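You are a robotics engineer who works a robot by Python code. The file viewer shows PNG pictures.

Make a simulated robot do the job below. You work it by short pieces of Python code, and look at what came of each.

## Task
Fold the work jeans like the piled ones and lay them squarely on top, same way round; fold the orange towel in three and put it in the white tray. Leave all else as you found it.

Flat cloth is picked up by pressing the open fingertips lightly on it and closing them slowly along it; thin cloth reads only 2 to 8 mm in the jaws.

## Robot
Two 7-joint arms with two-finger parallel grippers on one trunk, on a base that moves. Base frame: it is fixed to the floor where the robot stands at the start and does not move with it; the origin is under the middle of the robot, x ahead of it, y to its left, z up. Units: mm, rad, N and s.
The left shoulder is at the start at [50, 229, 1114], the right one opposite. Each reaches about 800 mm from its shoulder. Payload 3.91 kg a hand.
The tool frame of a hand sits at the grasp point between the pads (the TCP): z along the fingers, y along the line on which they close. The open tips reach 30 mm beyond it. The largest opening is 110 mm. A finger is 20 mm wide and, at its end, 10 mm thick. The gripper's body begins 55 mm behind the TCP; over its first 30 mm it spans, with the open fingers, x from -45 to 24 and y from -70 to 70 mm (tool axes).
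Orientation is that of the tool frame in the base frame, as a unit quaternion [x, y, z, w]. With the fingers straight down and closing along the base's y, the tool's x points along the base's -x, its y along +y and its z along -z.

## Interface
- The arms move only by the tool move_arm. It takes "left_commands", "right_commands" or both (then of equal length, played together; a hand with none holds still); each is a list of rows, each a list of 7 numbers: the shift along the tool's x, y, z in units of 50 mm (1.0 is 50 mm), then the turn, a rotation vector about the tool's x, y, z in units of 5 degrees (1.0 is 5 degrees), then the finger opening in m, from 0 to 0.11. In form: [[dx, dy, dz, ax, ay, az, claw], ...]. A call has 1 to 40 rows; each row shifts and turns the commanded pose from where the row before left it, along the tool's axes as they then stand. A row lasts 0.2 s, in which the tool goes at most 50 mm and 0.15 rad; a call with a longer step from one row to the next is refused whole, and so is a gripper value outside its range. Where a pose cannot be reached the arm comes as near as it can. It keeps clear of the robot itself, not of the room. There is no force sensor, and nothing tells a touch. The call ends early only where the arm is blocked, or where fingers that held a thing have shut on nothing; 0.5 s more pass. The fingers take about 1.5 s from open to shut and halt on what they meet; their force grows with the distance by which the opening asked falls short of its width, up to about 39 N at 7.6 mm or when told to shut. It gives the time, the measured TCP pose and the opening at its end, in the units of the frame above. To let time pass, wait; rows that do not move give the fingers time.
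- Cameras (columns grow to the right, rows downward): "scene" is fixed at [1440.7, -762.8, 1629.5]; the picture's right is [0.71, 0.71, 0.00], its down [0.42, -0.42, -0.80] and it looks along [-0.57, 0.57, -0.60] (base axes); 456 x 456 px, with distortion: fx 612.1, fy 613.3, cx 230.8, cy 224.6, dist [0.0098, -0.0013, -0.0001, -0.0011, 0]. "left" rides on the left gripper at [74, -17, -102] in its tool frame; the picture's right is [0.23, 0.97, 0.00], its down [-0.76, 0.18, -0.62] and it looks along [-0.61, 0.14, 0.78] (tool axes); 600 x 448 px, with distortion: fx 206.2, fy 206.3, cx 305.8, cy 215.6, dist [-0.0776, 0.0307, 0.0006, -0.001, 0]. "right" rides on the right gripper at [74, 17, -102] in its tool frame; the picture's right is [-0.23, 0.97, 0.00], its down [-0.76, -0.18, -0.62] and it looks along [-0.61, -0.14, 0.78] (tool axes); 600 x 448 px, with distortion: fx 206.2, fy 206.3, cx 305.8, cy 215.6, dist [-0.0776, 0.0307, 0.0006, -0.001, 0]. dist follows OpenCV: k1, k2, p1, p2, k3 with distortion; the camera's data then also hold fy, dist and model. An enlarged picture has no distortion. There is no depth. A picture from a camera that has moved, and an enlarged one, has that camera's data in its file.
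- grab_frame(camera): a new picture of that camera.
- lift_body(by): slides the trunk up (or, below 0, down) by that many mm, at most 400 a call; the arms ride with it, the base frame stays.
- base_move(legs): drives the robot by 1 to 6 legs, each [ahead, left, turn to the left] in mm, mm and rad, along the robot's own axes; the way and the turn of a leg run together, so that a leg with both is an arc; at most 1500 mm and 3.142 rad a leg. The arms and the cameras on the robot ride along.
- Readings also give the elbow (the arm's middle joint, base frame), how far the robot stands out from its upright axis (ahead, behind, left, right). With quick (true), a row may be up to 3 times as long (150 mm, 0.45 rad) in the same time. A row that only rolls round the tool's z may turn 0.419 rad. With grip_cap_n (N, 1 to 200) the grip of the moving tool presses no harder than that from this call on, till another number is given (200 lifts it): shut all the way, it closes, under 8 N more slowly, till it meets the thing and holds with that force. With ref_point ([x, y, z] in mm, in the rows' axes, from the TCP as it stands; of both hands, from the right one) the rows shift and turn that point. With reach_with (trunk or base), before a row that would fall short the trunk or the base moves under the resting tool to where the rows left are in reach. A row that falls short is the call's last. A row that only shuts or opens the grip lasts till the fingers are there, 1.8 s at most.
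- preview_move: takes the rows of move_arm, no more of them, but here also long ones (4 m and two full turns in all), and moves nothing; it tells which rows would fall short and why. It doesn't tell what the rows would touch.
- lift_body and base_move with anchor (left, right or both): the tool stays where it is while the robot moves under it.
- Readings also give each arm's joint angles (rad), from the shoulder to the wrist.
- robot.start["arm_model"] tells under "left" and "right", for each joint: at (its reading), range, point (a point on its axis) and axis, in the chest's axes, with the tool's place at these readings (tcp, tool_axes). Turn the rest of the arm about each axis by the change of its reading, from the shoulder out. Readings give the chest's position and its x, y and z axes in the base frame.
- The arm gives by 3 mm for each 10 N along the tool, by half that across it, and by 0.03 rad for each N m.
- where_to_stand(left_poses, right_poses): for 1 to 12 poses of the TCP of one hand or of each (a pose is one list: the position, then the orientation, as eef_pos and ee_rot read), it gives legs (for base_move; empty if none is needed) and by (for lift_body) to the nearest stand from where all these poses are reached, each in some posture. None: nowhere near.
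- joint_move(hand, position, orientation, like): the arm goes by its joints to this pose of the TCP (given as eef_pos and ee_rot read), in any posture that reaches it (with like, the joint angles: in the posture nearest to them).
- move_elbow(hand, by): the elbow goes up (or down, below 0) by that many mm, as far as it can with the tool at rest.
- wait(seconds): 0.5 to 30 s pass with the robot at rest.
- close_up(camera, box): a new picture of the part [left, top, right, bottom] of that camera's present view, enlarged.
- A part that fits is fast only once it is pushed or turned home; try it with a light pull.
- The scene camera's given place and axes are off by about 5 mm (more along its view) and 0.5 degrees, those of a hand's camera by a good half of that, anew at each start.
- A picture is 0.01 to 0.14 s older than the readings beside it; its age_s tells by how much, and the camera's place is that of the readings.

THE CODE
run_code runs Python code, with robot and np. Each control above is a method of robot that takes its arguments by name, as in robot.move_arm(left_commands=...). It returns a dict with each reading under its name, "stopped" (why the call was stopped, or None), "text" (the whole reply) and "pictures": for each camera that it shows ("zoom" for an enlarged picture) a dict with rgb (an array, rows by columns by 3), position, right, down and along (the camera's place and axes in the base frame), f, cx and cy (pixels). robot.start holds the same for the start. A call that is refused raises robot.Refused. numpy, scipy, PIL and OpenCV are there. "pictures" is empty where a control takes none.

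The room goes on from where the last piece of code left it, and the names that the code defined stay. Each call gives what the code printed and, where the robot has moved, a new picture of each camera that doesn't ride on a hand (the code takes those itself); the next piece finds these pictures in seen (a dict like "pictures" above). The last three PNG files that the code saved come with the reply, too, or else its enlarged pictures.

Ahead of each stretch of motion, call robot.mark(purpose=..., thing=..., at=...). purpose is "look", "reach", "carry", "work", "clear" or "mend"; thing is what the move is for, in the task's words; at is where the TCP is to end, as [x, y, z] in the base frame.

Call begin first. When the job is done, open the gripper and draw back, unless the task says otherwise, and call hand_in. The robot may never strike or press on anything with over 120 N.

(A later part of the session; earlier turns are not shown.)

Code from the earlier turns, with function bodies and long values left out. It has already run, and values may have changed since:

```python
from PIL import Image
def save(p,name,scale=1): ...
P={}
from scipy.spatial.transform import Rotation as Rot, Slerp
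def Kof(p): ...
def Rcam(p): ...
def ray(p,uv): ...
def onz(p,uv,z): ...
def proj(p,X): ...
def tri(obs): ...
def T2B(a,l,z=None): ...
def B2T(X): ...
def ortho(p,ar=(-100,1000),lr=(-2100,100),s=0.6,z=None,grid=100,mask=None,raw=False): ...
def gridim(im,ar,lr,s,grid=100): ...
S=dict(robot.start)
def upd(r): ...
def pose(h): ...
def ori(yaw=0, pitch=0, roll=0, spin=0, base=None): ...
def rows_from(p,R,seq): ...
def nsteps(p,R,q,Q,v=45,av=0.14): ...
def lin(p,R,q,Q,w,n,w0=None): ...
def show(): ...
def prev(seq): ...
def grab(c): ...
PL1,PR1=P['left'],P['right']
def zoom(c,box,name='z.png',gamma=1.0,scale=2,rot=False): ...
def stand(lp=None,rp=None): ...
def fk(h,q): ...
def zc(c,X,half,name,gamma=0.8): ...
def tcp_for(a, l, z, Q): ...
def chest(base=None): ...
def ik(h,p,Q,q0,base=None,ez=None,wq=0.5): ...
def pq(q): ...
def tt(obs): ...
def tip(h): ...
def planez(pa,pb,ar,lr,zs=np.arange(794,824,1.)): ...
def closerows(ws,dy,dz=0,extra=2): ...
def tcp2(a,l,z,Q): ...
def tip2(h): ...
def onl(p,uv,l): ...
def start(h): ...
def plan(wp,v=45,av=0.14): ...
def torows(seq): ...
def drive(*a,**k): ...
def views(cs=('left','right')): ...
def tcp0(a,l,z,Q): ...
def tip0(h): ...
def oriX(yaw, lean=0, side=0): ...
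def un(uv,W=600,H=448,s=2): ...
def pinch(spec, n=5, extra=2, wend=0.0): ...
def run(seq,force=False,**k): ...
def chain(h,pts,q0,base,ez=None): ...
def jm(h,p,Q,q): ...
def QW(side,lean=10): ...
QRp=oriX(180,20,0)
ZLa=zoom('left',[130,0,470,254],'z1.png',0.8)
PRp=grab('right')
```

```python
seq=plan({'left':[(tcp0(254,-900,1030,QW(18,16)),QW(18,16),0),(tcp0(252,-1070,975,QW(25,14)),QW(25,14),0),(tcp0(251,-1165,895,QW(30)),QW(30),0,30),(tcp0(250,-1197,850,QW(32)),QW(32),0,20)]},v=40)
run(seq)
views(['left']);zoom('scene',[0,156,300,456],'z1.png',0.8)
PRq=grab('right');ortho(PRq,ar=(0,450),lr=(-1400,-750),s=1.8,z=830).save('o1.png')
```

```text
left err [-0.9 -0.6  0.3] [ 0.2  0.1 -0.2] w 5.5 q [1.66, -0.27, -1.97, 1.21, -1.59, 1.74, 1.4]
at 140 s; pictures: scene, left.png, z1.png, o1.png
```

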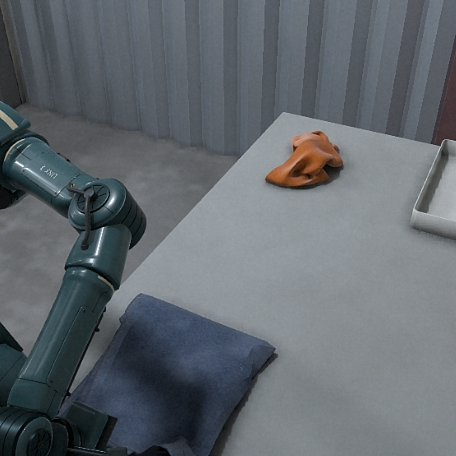

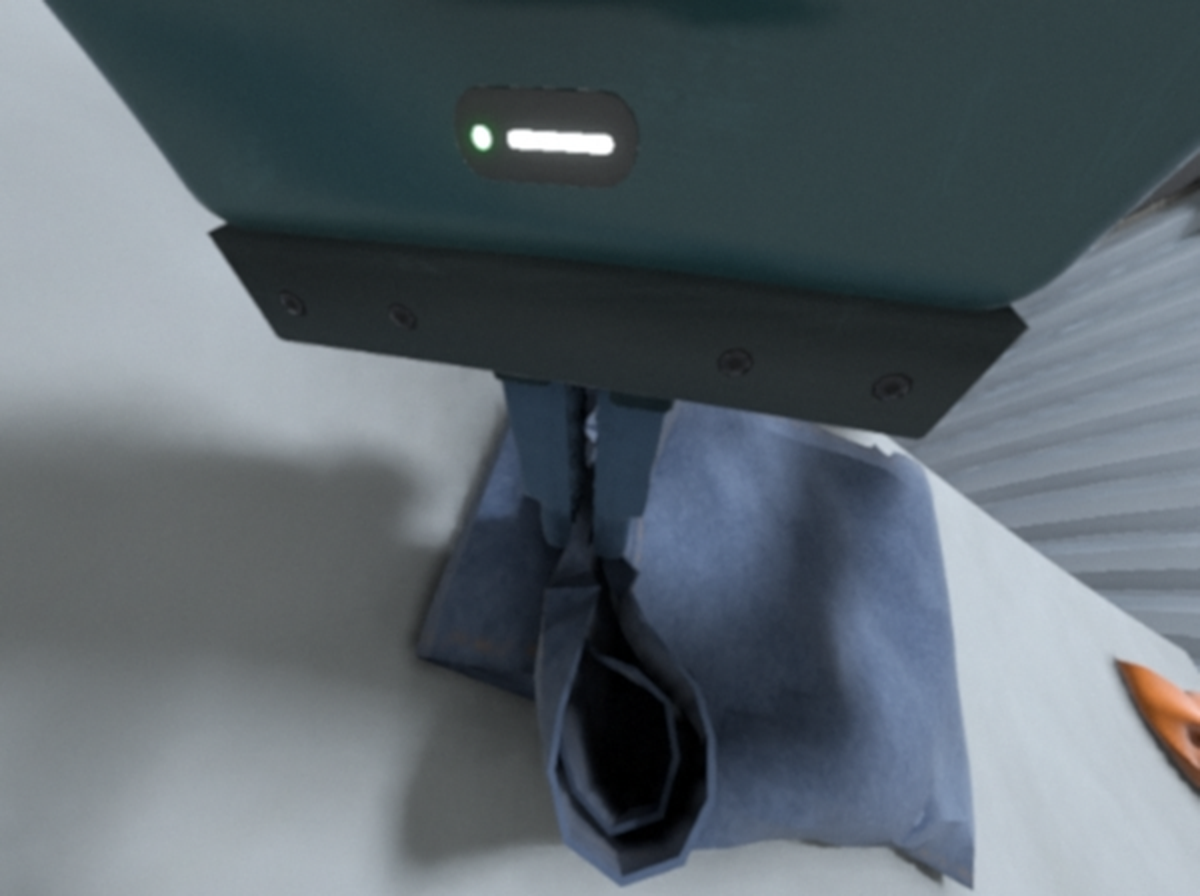

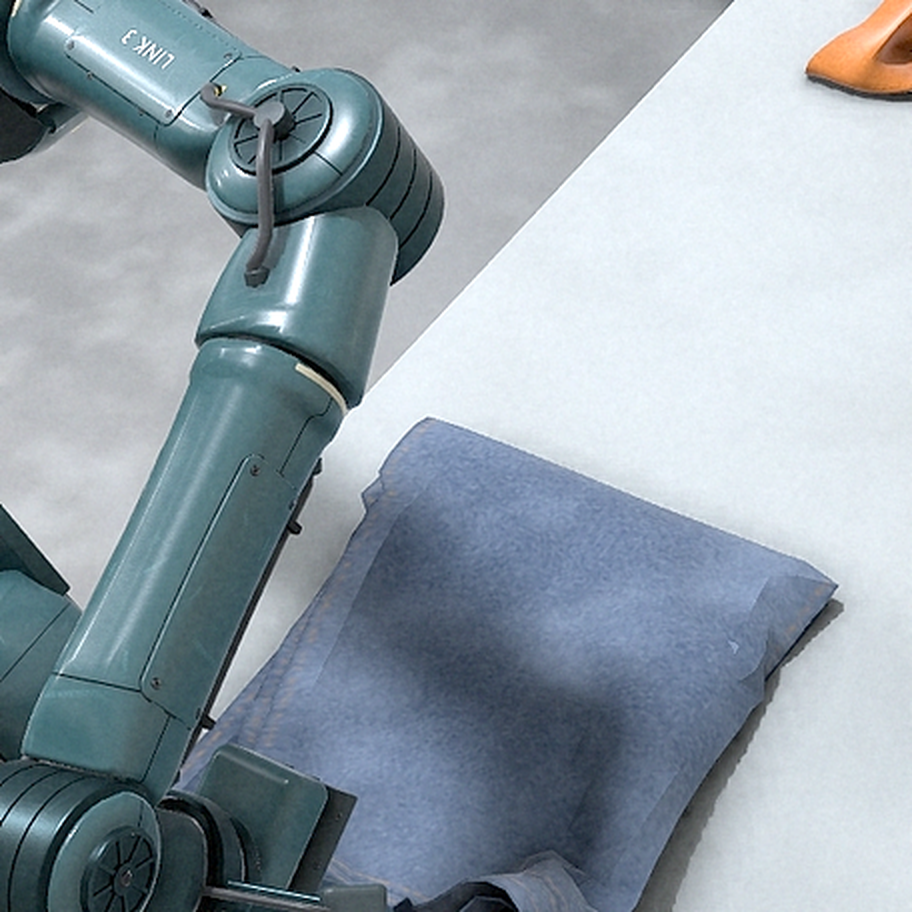

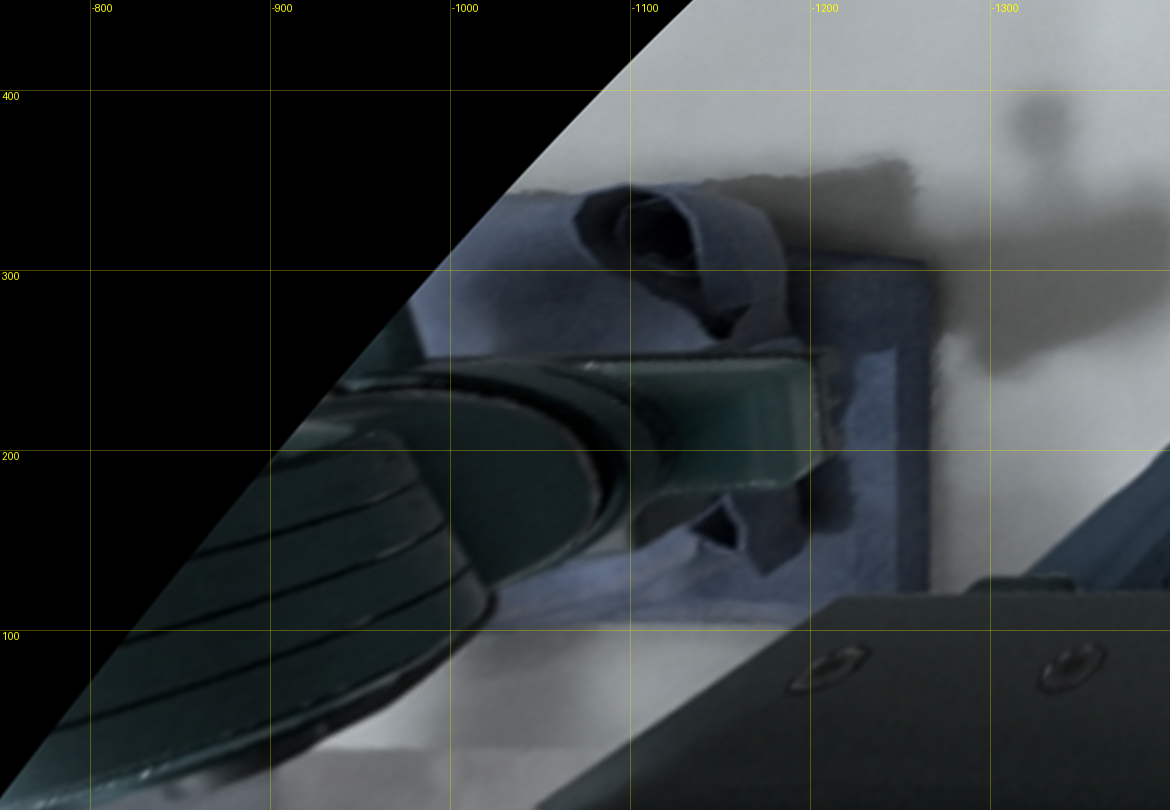

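```python
ortho(grab('scene'),ar=(0,450),lr=(-1250,-750),s=2,z=830,grid=50).save('o0.png')
ortho(P['left'],ar=(0,450),lr=(-1300,-750),s=2,z=830,grid=50).save('o1.png')
zoom('right',[0,100,180,280],'z1.png',0.8)
```

```text
at 140 s; pictures: o0.png, o1.png, z1.png
```

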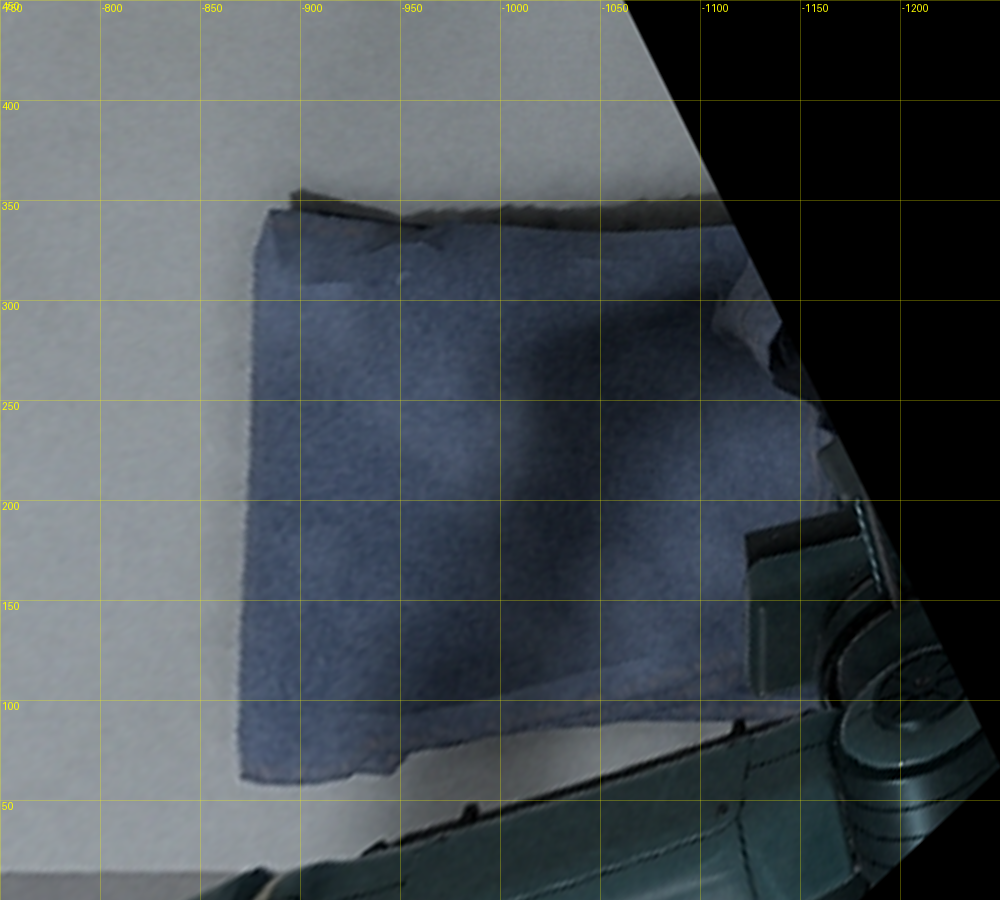

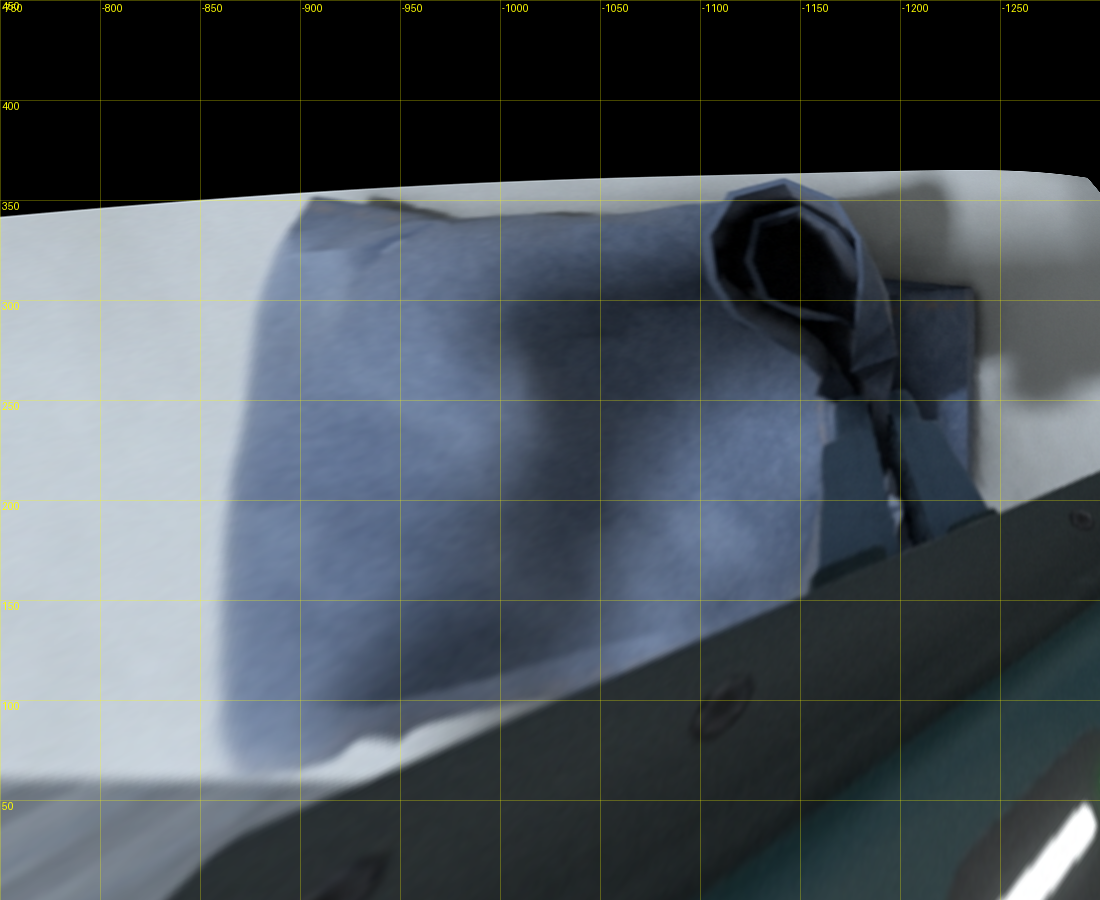

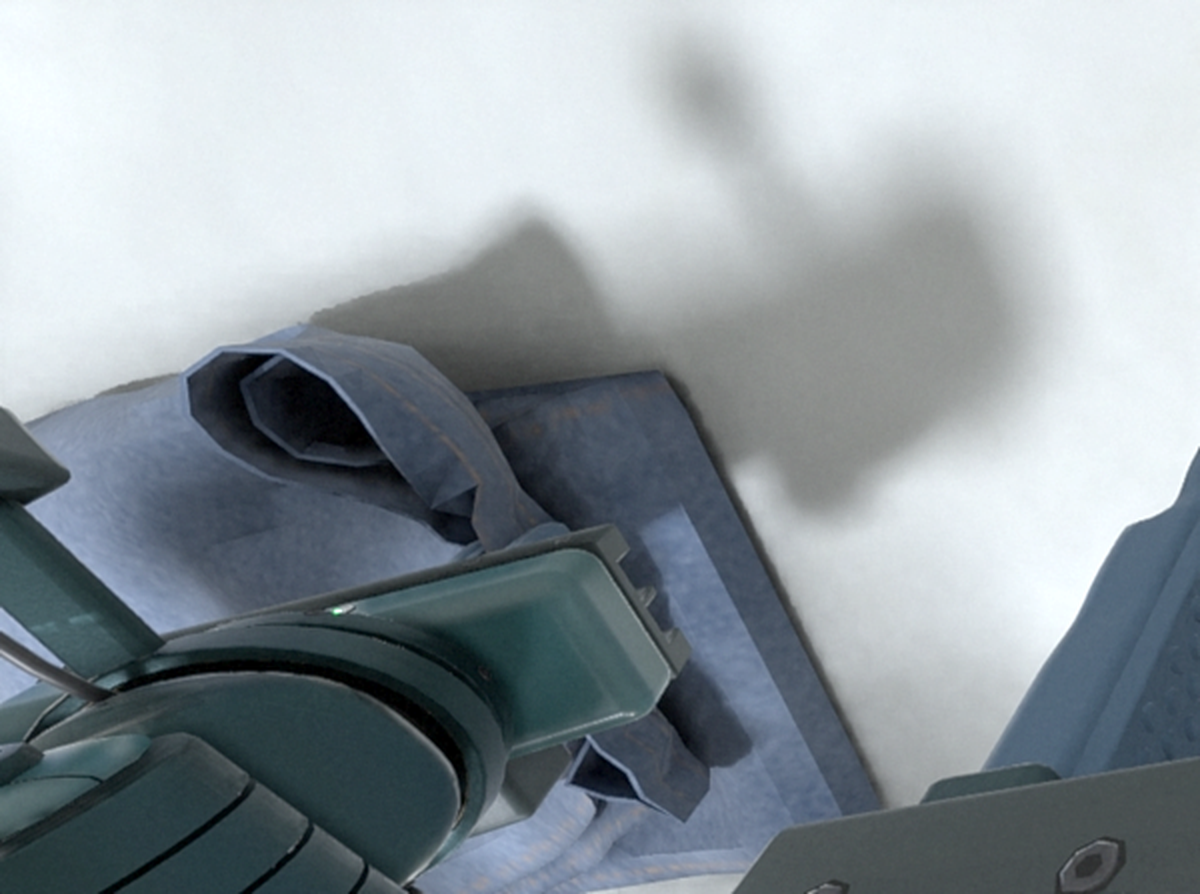

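```python
robot.mark(purpose='clear',thing='work jeans',at=tcp0(235,-1000,1010,QW(0,20)).tolist())
seq=plan({'left':[(tcp0(250,-1214,846,QW(28)),QW(28),0.036,5),(tcp0(250,-1285,846,QW(8)),QW(8),0.036,20),(tcp0(250,-1280,920,QW(5)),QW(5),0.036,30),(tcp0(235,-1000,1010,QW(0,20)),QW(0,20),0.09)]},v=45)
run(seq)
P['left']=grab('left');save(P['left'],'left.png',2);zoom('scene',[0,220,300,456],'z1.png',0.8)
zoom('right',[0,100,180,280],'z2.png',0.8)
```

```text
left err [-1.6 -0.5  1.2] [-0.1  0.  -0. ] w 89.9 q [1.94, 0.85, -1.62, 2.14, -1.57, 1.53, 1.29]
at 144 s; pictures: scene, left.png, z1.png, z2.png
```

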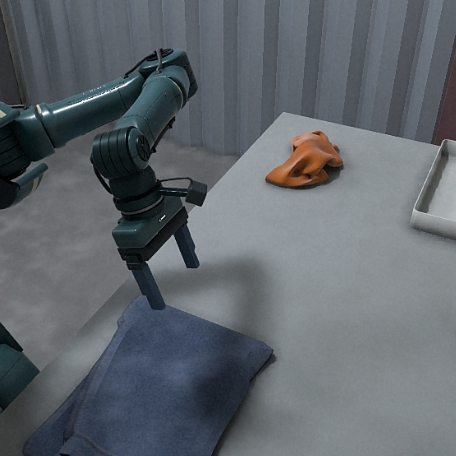

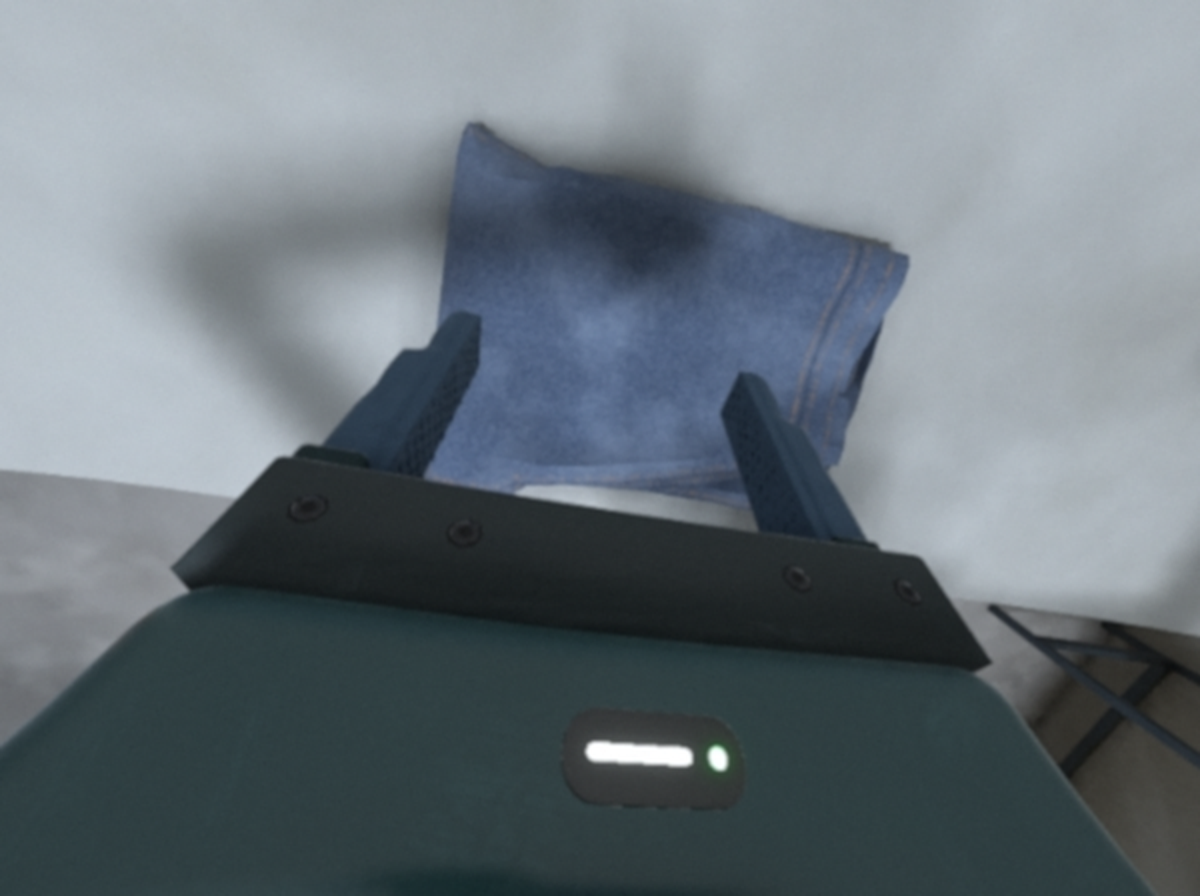

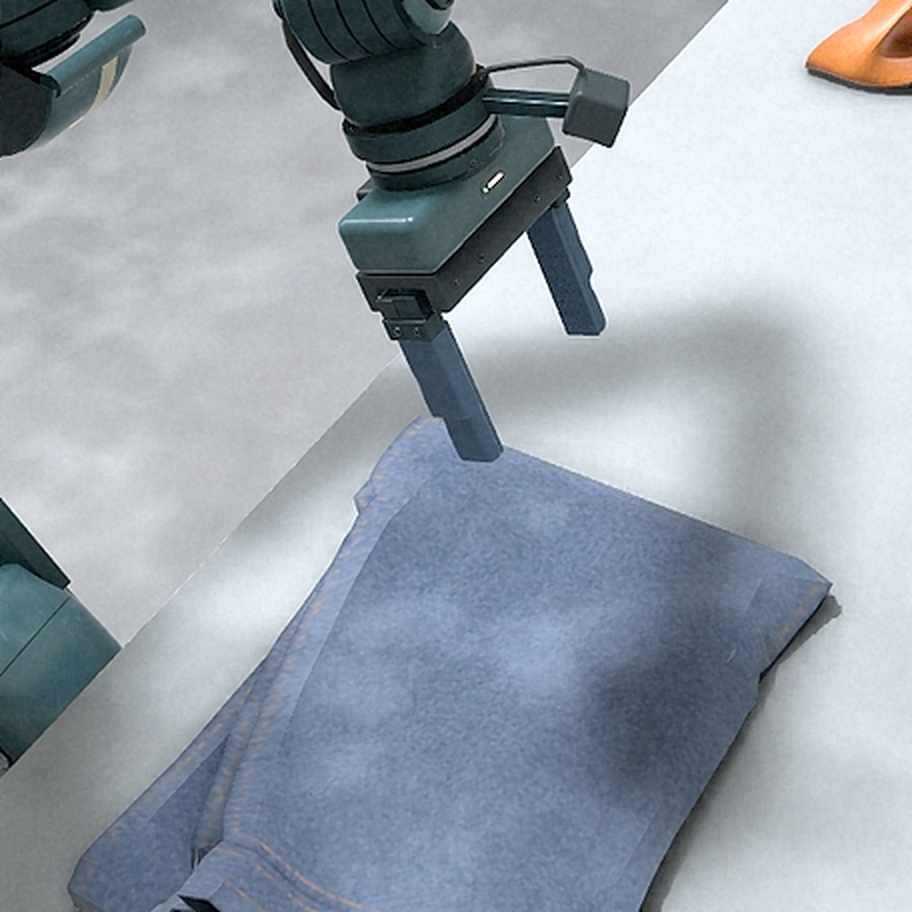

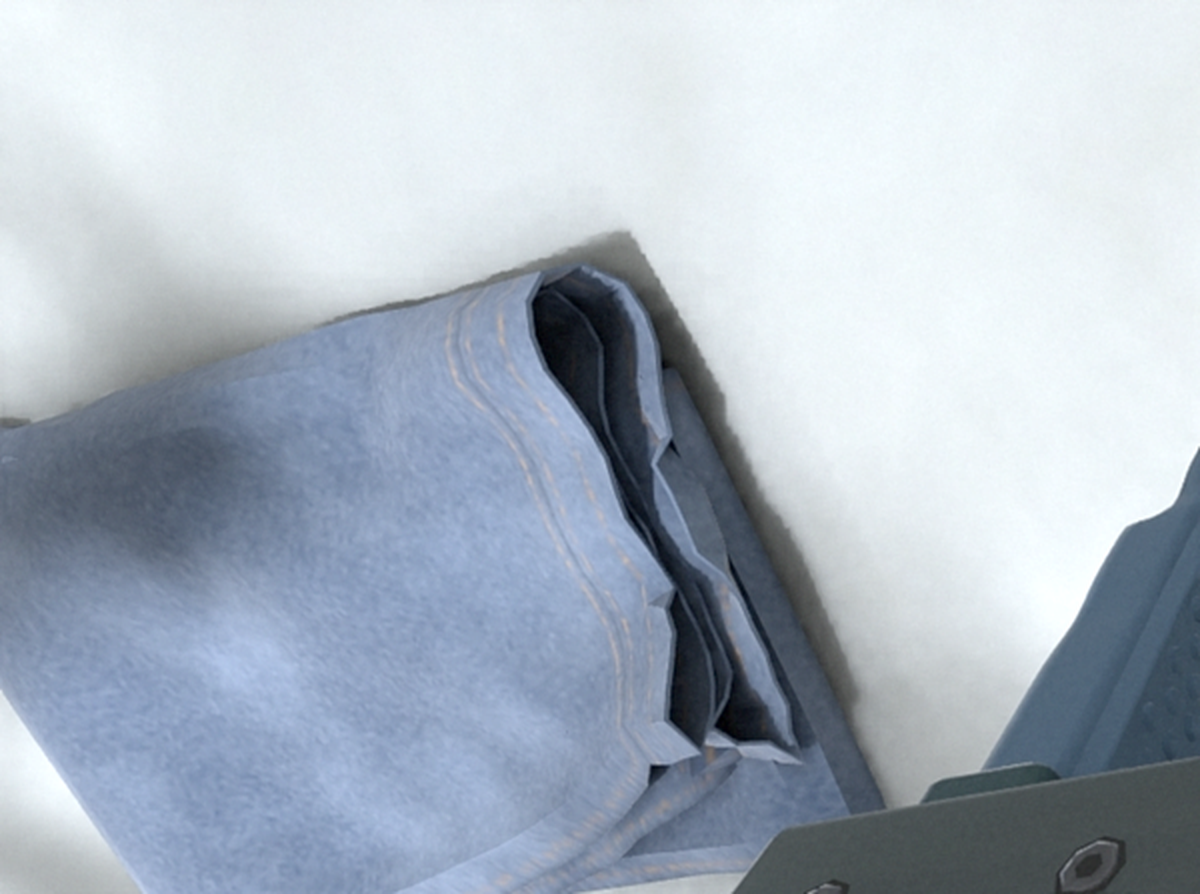

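```python
PLk=P['left']
ZLk=zoom('left',[190,40,480,257],'z1.png',0.8)
ortho(ZLk,ar=(30,400),lr=(-1300,-830),s=2.4,z=835,grid=50).save('o1.png')
ortho(PRp,ar=(150,600),lr=(-2100,-1700),s=2.4,z=840,grid=50).save('o2.png')
print(B2T(onz(PLk,[(496,303),(553,312)],15)))
print(B2T(onz(PRp,[(558,250)],15)))
p0r=robot.start['pictures'].get('right')
tt([(PRp,(442,140.5)),(PR1,(128,153))])
for hd,lb in((0,-1800),):
    print(stand([(tcp0(290,-1890,870,oriX(-90,35)),oriX(-90,35))],[(tcp0(545,-1890,870,oriX(270,10)),oriX(270,10))]))
    print(stand([(tcp0(290,-1890,870,oriX(-90,35)),oriX(-90,35))],[(tcp0(545,-1890,870,oriX(270,25)),oriX(270,25))]))
```

```text
[[ -549.9 -2842.2    15. ]
 [ -555.7 -3408.9    15. ]]
[[ -588.  -2874.6    15. ]]
[  248.5 -1809.    780.5] [array([-5.6, -3.3]), array([-4.7, -0.4])]
([-127.0, -1688.0], 0, 0.0)
([-127.0, -1688.0], 0, 0.0)
at 144 s; pictures: scene, z1.png, o1.png, o2.png
```

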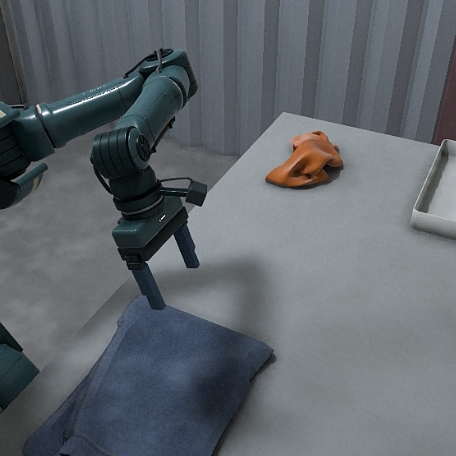

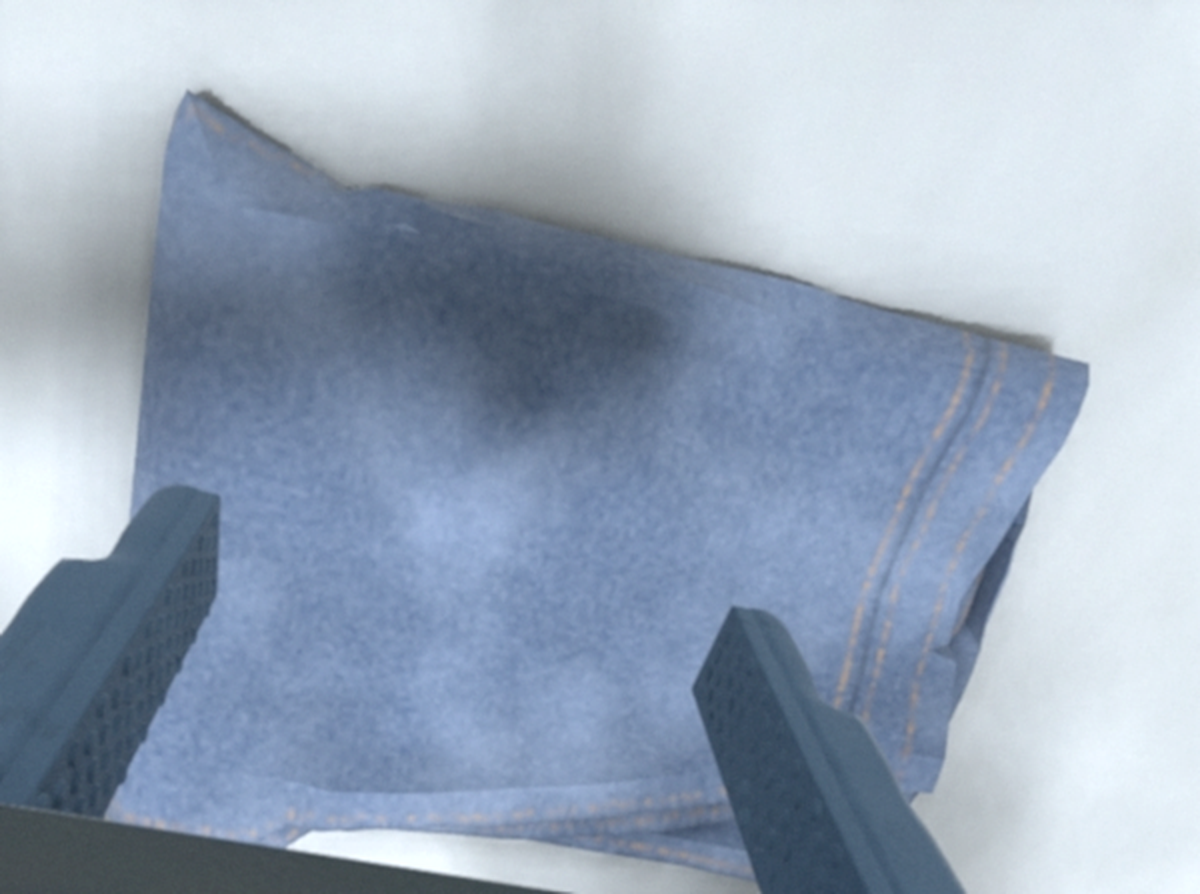

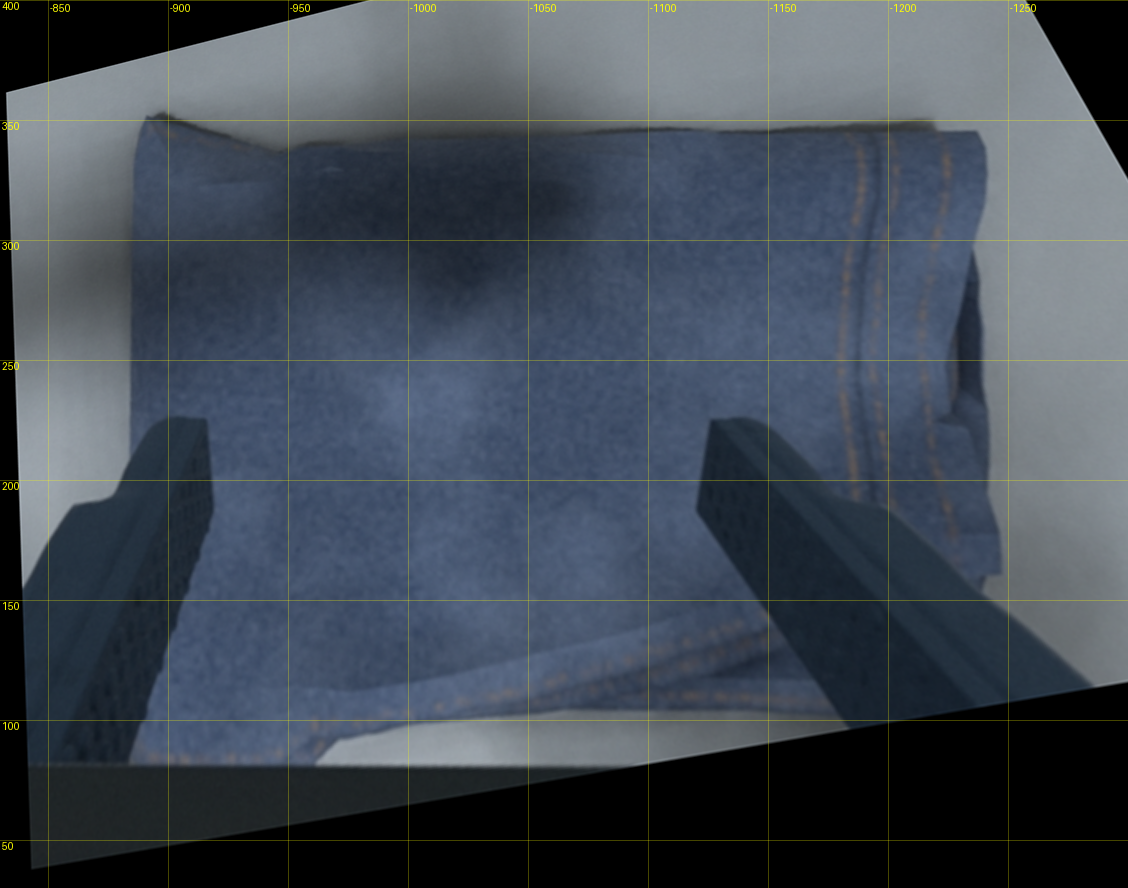

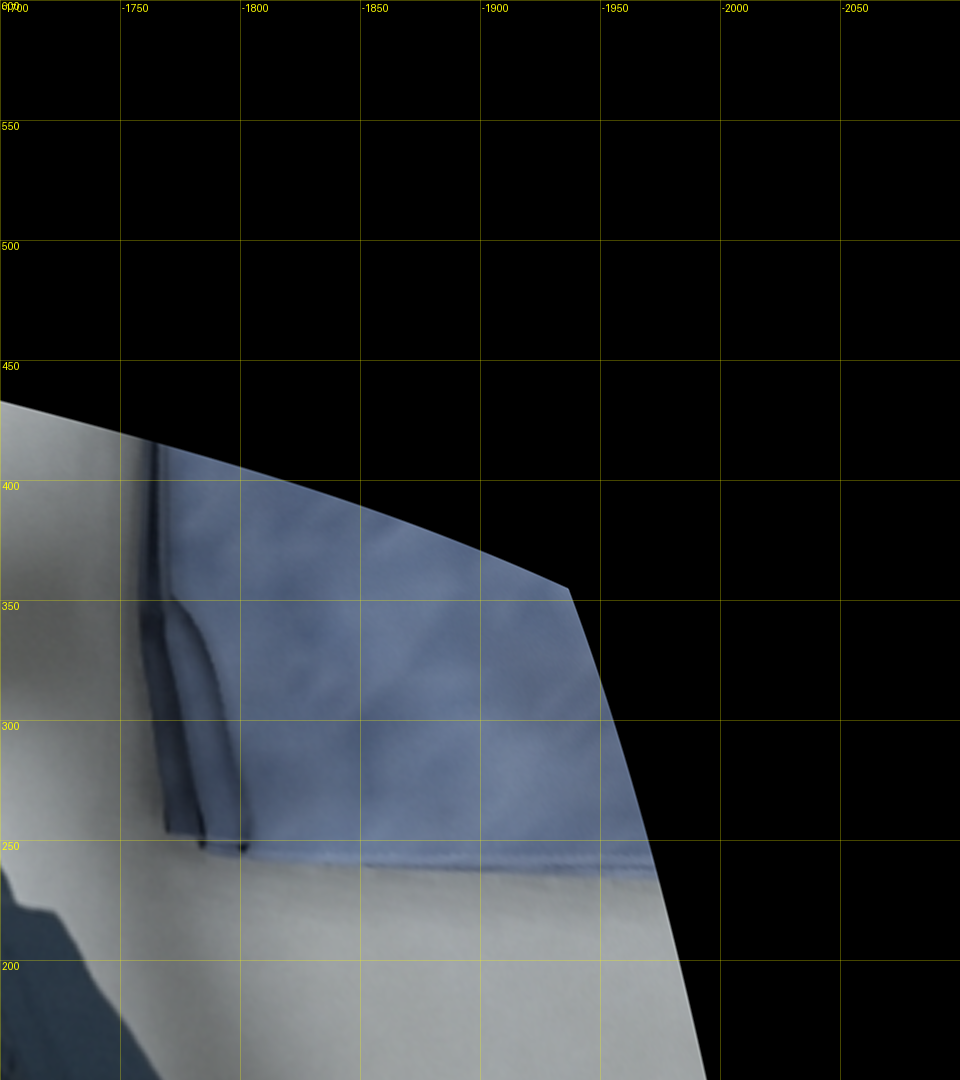

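```python
pr0=dict(position=np.array([345.9,46.8,1099.5]),right=[0.236,0.9717,0.0065],down=[0.76,-0.1888,0.6219],along=[0.6055,-0.1419,-0.783],f=206.2,fy=206.3,cx=305.8,cy=215.6,dist=[-0.0776,0.0307,0.0006,-0.001,0])
print(B2T(onz(pr0,[(141.5,233.5),(127.5,250),(411,49),(435,52)],25)))
def segd(a,b,c,d,n=14):
    t=np.linspace(0,1,n)[:,None];A=a+(b-a)*t;B_=c+(d-c)*t
    return np.linalg.norm(A[:,None]-B_[None],axis=2).min()
def caps(h,q):
    t,R,pts,_=fk(h,q);cy=-17 if h=='left' else 17
    return [(pts[1],pts[3],58),(pts[3],pts[5],50),(pts[5],t+R@[0,0,-100],50),(t+R@[0,-50,-85],t+R@[0,50,-85],42),(t+R@[0,0,-120],t+R@[74,cy,-102],22)]
def clear(ql,qr):
    A,B_=caps('left',ql),caps('right',qr)
    d=min(segd(a,b,c,e)-r-s for a,b,r in A for c,e,s in B_)
    ch=min(segd(a,b,np.array([0,y,-150.]),np.array([0,y,80.]))-r-125 for a,b,r in A[1:]+B_[1:] for y in(-50,50))
    return round(d),round(ch)
def QG(h,rot,tilt):
    # grip frame: closing along the packet's length, body leaning outward by tilt; packet turned by rot
    Q=oriX(180,0,-tilt if h=='left' else tilt)
    return Rot.from_euler('z',np.radians(rot))*Q
qL0=np.array([1.4,0.6,-1.3,1.6,-1.6,1.3,1.8]);qR0=np.array([1.5,0.3,-1.4,0.6,-1.6,1.4,-0.8])
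for hd,ab,lb in((0,-135,-1750),(0,-135,-1800),(0,-135,-1850),(15,-160,-1750),(15,-160,-1800),(15,-160,-1850),(25,-185,-1800),(25,-185,-1850)):
  for tr in(-5,-15):
    B=(ab,lb,hd,1114)
    ql,e1,el=ik('left',tcp0(304,-1896,880,QG('left',90,35)),QG('left',90,35),qL0,B,ez=1060)
    qr,e2,er=ik('right',tcp0(544,-1896,880,QG('right',90,tr)),QG('right',90,tr),qR0,B,ez=1150)
    print(B,tr,pq(ql),round(e1),pq(qr),round(e2),clear(ql,qr))
```

```text
[[   29.8 -2007.     25. ]
 [   70.2 -2280.4    25. ]
 [   27.3   -47.1    25. ]
 [   91.1    37.5    25. ]]
(-135, -1750, 0, 1114) -5 [1.06, -0.22, -1.31, 1.56, -2.75, 1.87, 2.99] 0 [1.55, -0.07, -1.57, 0.13, -1.6, 1.45, -1.37] 3 (-41, 138)
(-135, -1750, 0, 1114) -15 [1.06, -0.22, -1.31, 1.56, -2.75, 1.87, 2.99] 0 [1.71, 0.2, -2.06, 0.79, -1.28, 1.13, -1.02] 0 (37, 138)
(-135, -1800, 0, 1114) -5 [1.04, -0.07, -1.3, 1.75, -2.72, 1.91, 2.99] 0 [1.55, -0.15, -1.63, 0.13, -1.54, 1.43, -1.29] 10 (-21, 139)
(-135, -1800, 0, 1114) -15 [1.04, -0.07, -1.3, 1.75, -2.72, 1.91, 2.99] 0 [1.72, 0.06, -2.13, 0.69, -1.19, 1.13, -0.99] 0 (49, 139)
(-135, -1850, 0, 1114) -5 [1.04, 0.09, -1.28, 1.91, -2.68, 1.92, 2.99] 0 [1.54, -0.23, -1.58, 0.13, -1.61, 1.4, -1.21] 19 (2, 138)
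(-135, -1850, 0, 1114) -15 [1.04, 0.09, -1.28, 1.91, -2.68, 1.92, 2.99] 0 [1.72, -0.14, -2.39, 0.5, -0.88, 1.12, -1.04] 0 (46, 138)
(-160, -1750, 15, 1114) -5 [1.29, -0.39, -1.52, 1.35, -2.47, 1.53, 2.99] 16 [1.73, 0.49, -2.08, 0.77, -1.19, 1.3, -1.1] 0 (38, 130)
(-160, -1750, 15, 1114) -15 [1.29, -0.39, -1.52, 1.35, -2.47, 1.53, 2.99] 16 [1.74, 0.64, -1.98, 1.08, -1.47, 1.16, -0.87] 0 (63, 130)
(-160, -1800, 15, 1114) -5 [1.29, -0.3, -1.51, 1.45, -2.47, 1.6, 2.99] 0 [1.72, 0.36, -2.13, 0.68, -1.12, 1.3, -1.06] 0 (37, 137)
(-160, -1800, 15, 1114) -15 [1.29, -0.3, -1.51, 1.45, -2.47, 1.6, 2.99] 0 [1.73, 0.52, -1.98, 1.02, -1.46, 1.17, -0.81] 0 (67, 137)
(-160, -1850, 15, 1114) -5 [1.29, -0.14, -1.51, 1.62, -2.45, 1.61, 2.99] 0 [1.72, 0.18, -2.32, 0.52, -0.9, 1.29, -1.09] 0 (45, 146)
(-160, -1850, 15, 1114) -15 [1.29, -0.14, -1.51, 1.62, -2.45, 1.61, 2.99] 0 [1.72, 0.39, -2.01, 0.92, -1.42, 1.17, -0.78] 0 (83, 146)
(-185, -1800, 25, 1114) -5 [1.34, -0.39, -1.57, 1.34, -2.39, 1.36, 2.89] 25 [1.74, 0.64, -2.07, 0.82, -1.24, 1.31, -1.01] 0 (65, 132)
(-185, -1800, 25, 1114) -15 [1.34, -0.39, -1.57, 1.34, -2.39, 1.36, 2.89] 25 [1.76, 0.78, -2.0, 1.12, -1.5, 1.17, -0.8] 0 (86, 132)
(-185, -1850, 25, 1114) -5 [1.38, -0.35, -1.58, 1.36, -2.34, 1.41, 2.88] 0 [1.73, 0.5, -2.12, 0.72, -1.16, 1.3, -0.99] 0 (55, 144)
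(-185, -1850, 25, 1114) -15 [1.38, -0.35, -1.58, 1.36, -2.34, 1.41, 2.88] 0 [1.74, 0.65, -2.0, 1.04, -1.48, 1.18, -0.75] 0 (82, 144)
at 144 s; pictures: none, as the robot has not moved
```

```python
def QG(h,rot,tilt):
    Q=oriX(0,0,-tilt) if h=='left' else oriX(180,0,tilt)
    return Rot.from_euler('z',np.radians(rot))*Q
B0=(-201.6,-1162.7,0,1114);BF=(-160,-1795,15,1114)
ql=np.array([1.4,0.8,-1.3,1.8,-1.6,1.5,-2.2]);qr=np.array(S['right_joint angles'])
def both(B,ac,lc,z,rot,tl,tr,half=120):
    global ql,qr
    d=np.array([-np.sin(np.radians(rot)),np.cos(np.radians(rot))])*half
    ql,e1,el=ik('left',tcp0(ac+d[0],lc+d[1],z,QG('left',rot,tl)),QG('left',rot,tl),ql,B)
    qr,e2,er=ik('right',tcp0(ac-d[0],lc-d[1],z,QG('right',rot,tr)),QG('right',rot,tr),qr,B)
    print(rot,pq(ql),round(e1),pq(qr),round(e2),clear(ql,qr))
both(B0,215,-1062,810,0,14,14,160)
both(B0,215,-1062,812,0,42,42)
both(B0,215,-1062,980,0,42,42)
# final pose seen from the robot
rel=np.array([424+160,-1896+1795]);cs,sn=np.cos(np.radians(15)),np.sin(np.radians(15))
rel=np.array([cs*rel[0]+sn*rel[1],-sn*rel[0]+cs*rel[1]]);print(rel)
ACm,LCm=B0[0]+rel[0],B0[1]+rel[1]
for t in(0.25,0.5,0.75,1):
    both(B0,215+(ACm-215)*t,-1062+(LCm+1062)*t,990,75*t,42-7*t,42-50*t)
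both(BF,424,-1896,990,90,35,-8)
both(BF,424,-1896,870,90,35,-5)
both(BF,424,-1896,870,90,35,0)
```

```text
0 [1.18, 1.15, -1.39, 1.9, -1.6, 1.29, -2.42] 0 [1.55, 0.59, -1.84, 1.87, -1.59, 1.07, 1.27] 0 (195, 238)
0 [0.96, 1.2, -1.26, 1.78, -1.13, 1.03, -2.84] 0 [1.3, 0.75, -1.69, 1.86, -1.42, 0.7, 0.92] 0 (236, 248)
0 [1.26, 1.25, -1.1, 1.88, -1.01, 1.34, -2.56] 0 [1.6, 0.79, -1.51, 1.96, -1.2, 0.97, 1.08] 0 (236, 245)
[ 538.  -248.7]
18.75 [1.33, 1.13, -1.13, 2.18, -1.38, 1.12, -1.8] 0 [1.66, 0.67, -1.48, 1.49, -1.06, 1.46, 0.5] 0 (205, 191)
37.5 [1.41, 0.71, -1.21, 2.28, -1.9, 1.29, -0.94] 0 [1.73, 0.5, -1.56, 1.06, -1.19, 1.73, -0.05] 0 (174, 156)
56.25 [1.5, 0.18, -1.34, 2.03, -2.14, 1.57, -0.39] 0 [1.77, 0.4, -1.66, 0.78, -1.37, 1.74, -0.59] 0 (115, 125)
75 [1.57, -0.33, -1.39, 1.43, -2.2, 1.67, -0.16] 0 [1.78, 0.43, -1.69, 0.74, -1.49, 1.57, -1.01] 0 (9, 140)
90 [1.57, -0.33, -1.39, 1.43, -2.2, 1.67, -0.16] 0 [1.78, 0.43, -1.69, 0.74, -1.49, 1.57, -1.01] 0 (9, 140)
90 [1.38, -0.32, -1.62, 1.42, -2.36, 1.51, -0.06] 0 [1.58, 0.41, -1.71, 0.69, -1.5, 1.41, -1.03] 0 (34, 138)
90 [1.38, -0.32, -1.62, 1.42, -2.36, 1.51, -0.06] 0 [1.55, 0.27, -1.69, 0.38, -1.46, 1.51, -1.2] 0 (3, 138)
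at 144 s; pictures: none, as the robot has not moved
```

```python
QLg=QG('left',0,14);QRg=QG('right',0,14)
robot.mark(purpose='reach',thing='folded work jeans, both ends',at=tcp0(217,-1219,808,QRg).tolist())
Qm=oriX(-270,8,-5)
seq=plan({'left':[(tcp0(228,-945,970,Qm),Qm,0.078),(tcp0(217,-900,905,QLg),QLg,0.078)],'right':[(tcp0(235,-1400,970,oriX(180,10,8)),oriX(180,10,8),0.078),(tcp0(217,-1226,905,QRg),QRg,0.078)]},av=0.145)
run(seq)
ZL=zoom('left',[150,20,470,260],'z1.png',0.8,rot=True)
ZR=zoom('right',[130,20,450,260],'z2.png',0.8)
ortho(ZL,ar=(60,380),lr=(-1020,-820),s=2.5,z=818,grid=50).save('a.png');ortho(ZR,ar=(60,380),lr=(-1300,-1100),s=2.5,z=818,grid=50).save('b.png')
Image.fromarray(np.hstack([np.array(Image.open('a.png')),np.array(Image.open('b.png'))])).save('z3.png')
Image.open('z1.png').save('z4.png');Image.open('z2.png').save('z5.png')
```

```text
left err [-1.4 -0.7  2.2] [ 0.1 -0.2  0.2] w 78.0 q [1.67, 1.2, -1.67, 1.97, -1.36, 1.38, -2.4]
right err [0.7 1.1 0.6] [0.1 0.  0.3] w 76.8 q [1.81, 0.6, -1.84, 1.92, -1.35, 1.15, 1.25]
at 149 s; pictures: scene, z3.png, z4.png, z5.png
```

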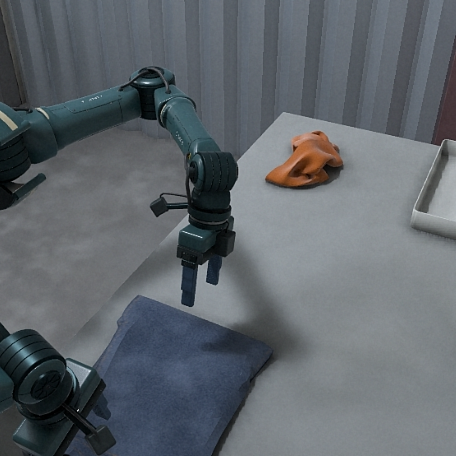

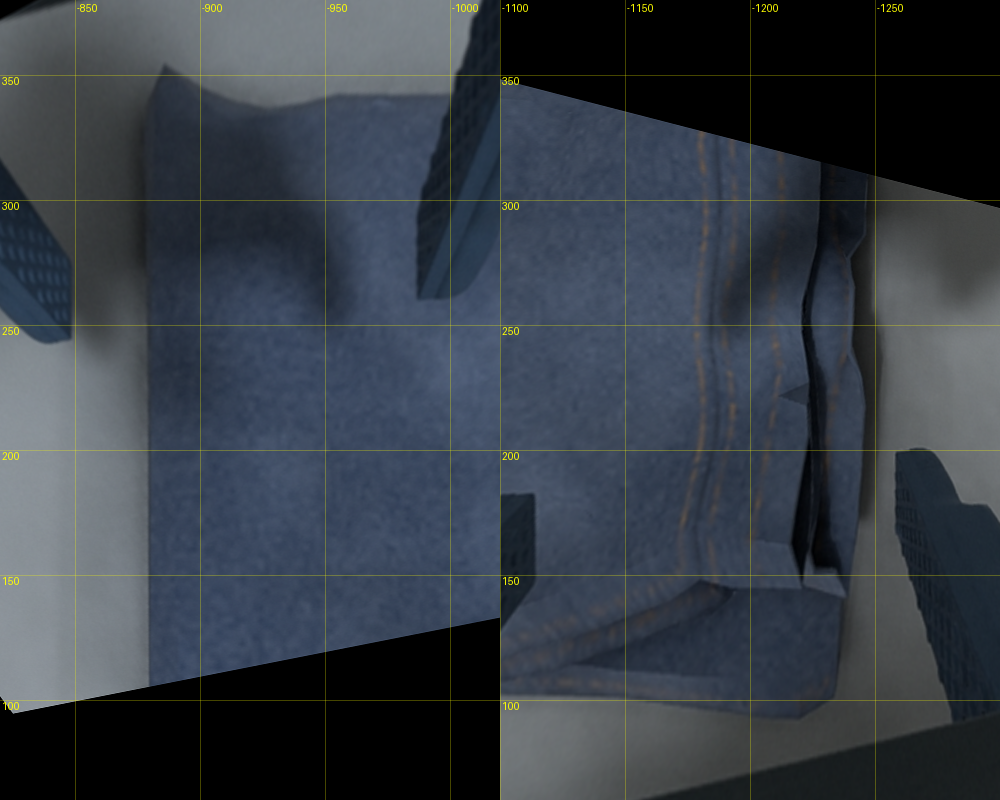

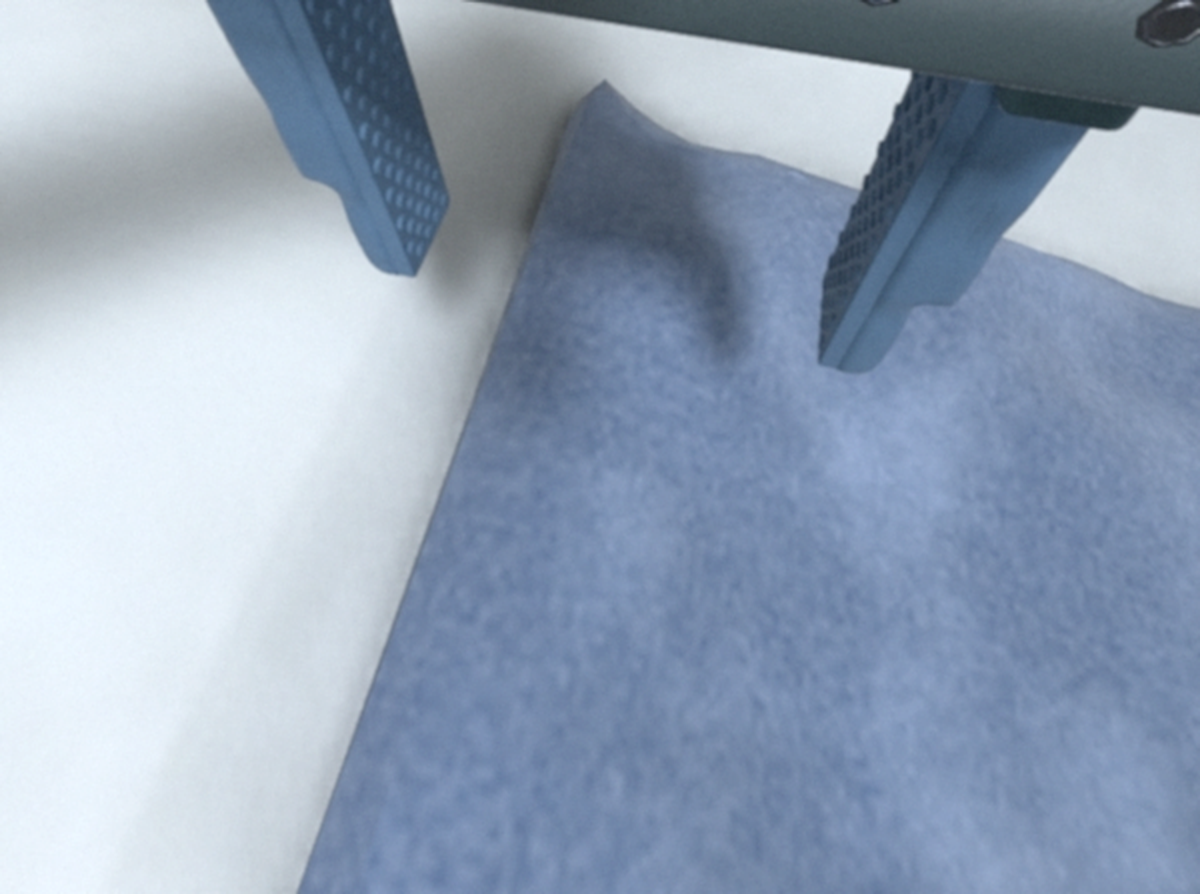

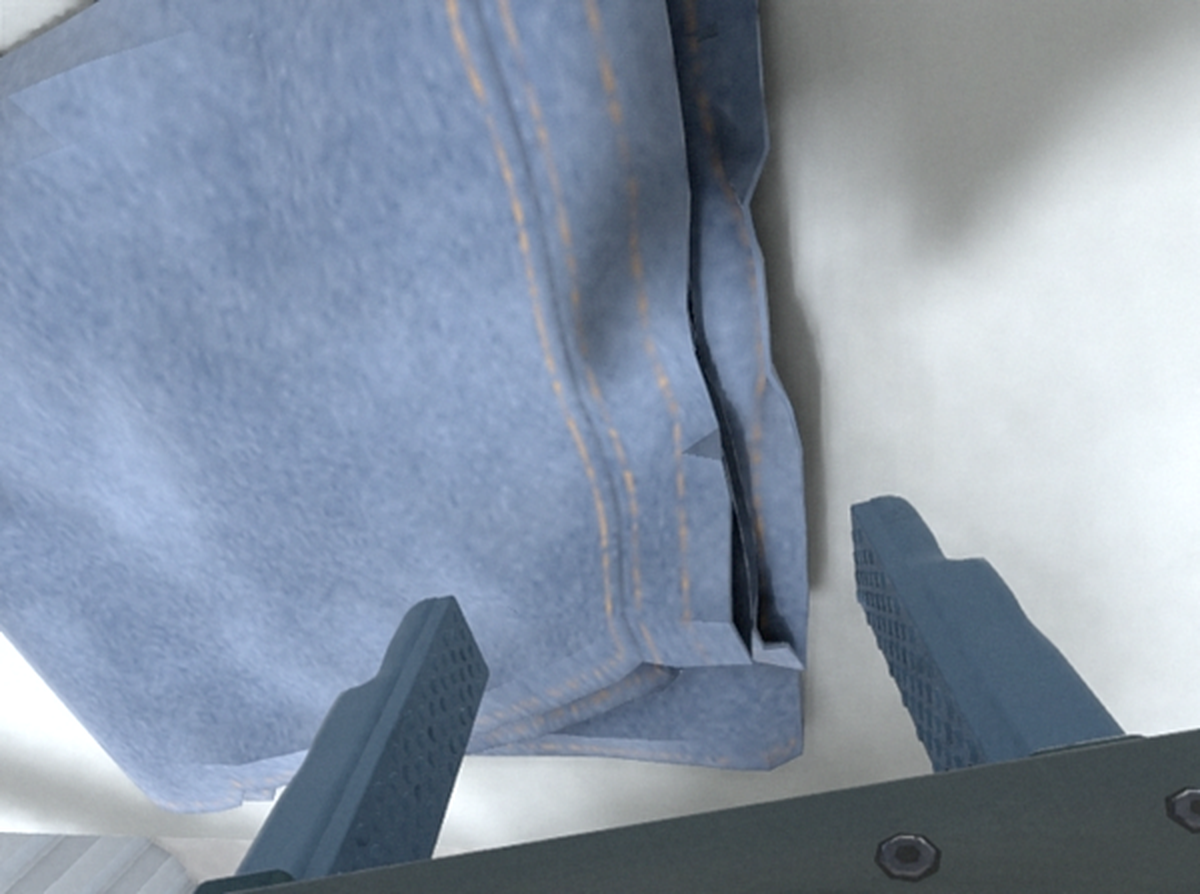

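```python
run(plan({'left':[(tcp0(216,-906,845,QLg),QLg,0.078,30),(tcp0(216,-906,806,QLg),QLg,0.078,12)],'right':[(tcp0(216,-1221,845,QRg),QRg,0.079,30),(tcp0(216,-1221,806,QRg),QRg,0.079,12)]}))
ZL=zoom('left',[170,60,450,270],'z1.png',0.8,rot=True)
ZR=zoom('right',[150,60,430,270],'z2.png',0.8)
```

```text
left err [-1.6 -0.3  4. ] [-0.1 -0.3  0.1] w 77.7 q [1.46, 1.16, -1.74, 1.93, -1.52, 1.16, -2.41]
right err [-0.2  1.3  4.5] [-0.1  0.2 -0. ] w 79.8 q [1.63, 0.55, -1.94, 1.87, -1.55, 1.0, 1.29]
at 151 s; pictures: scene, z1.png, z2.png
```

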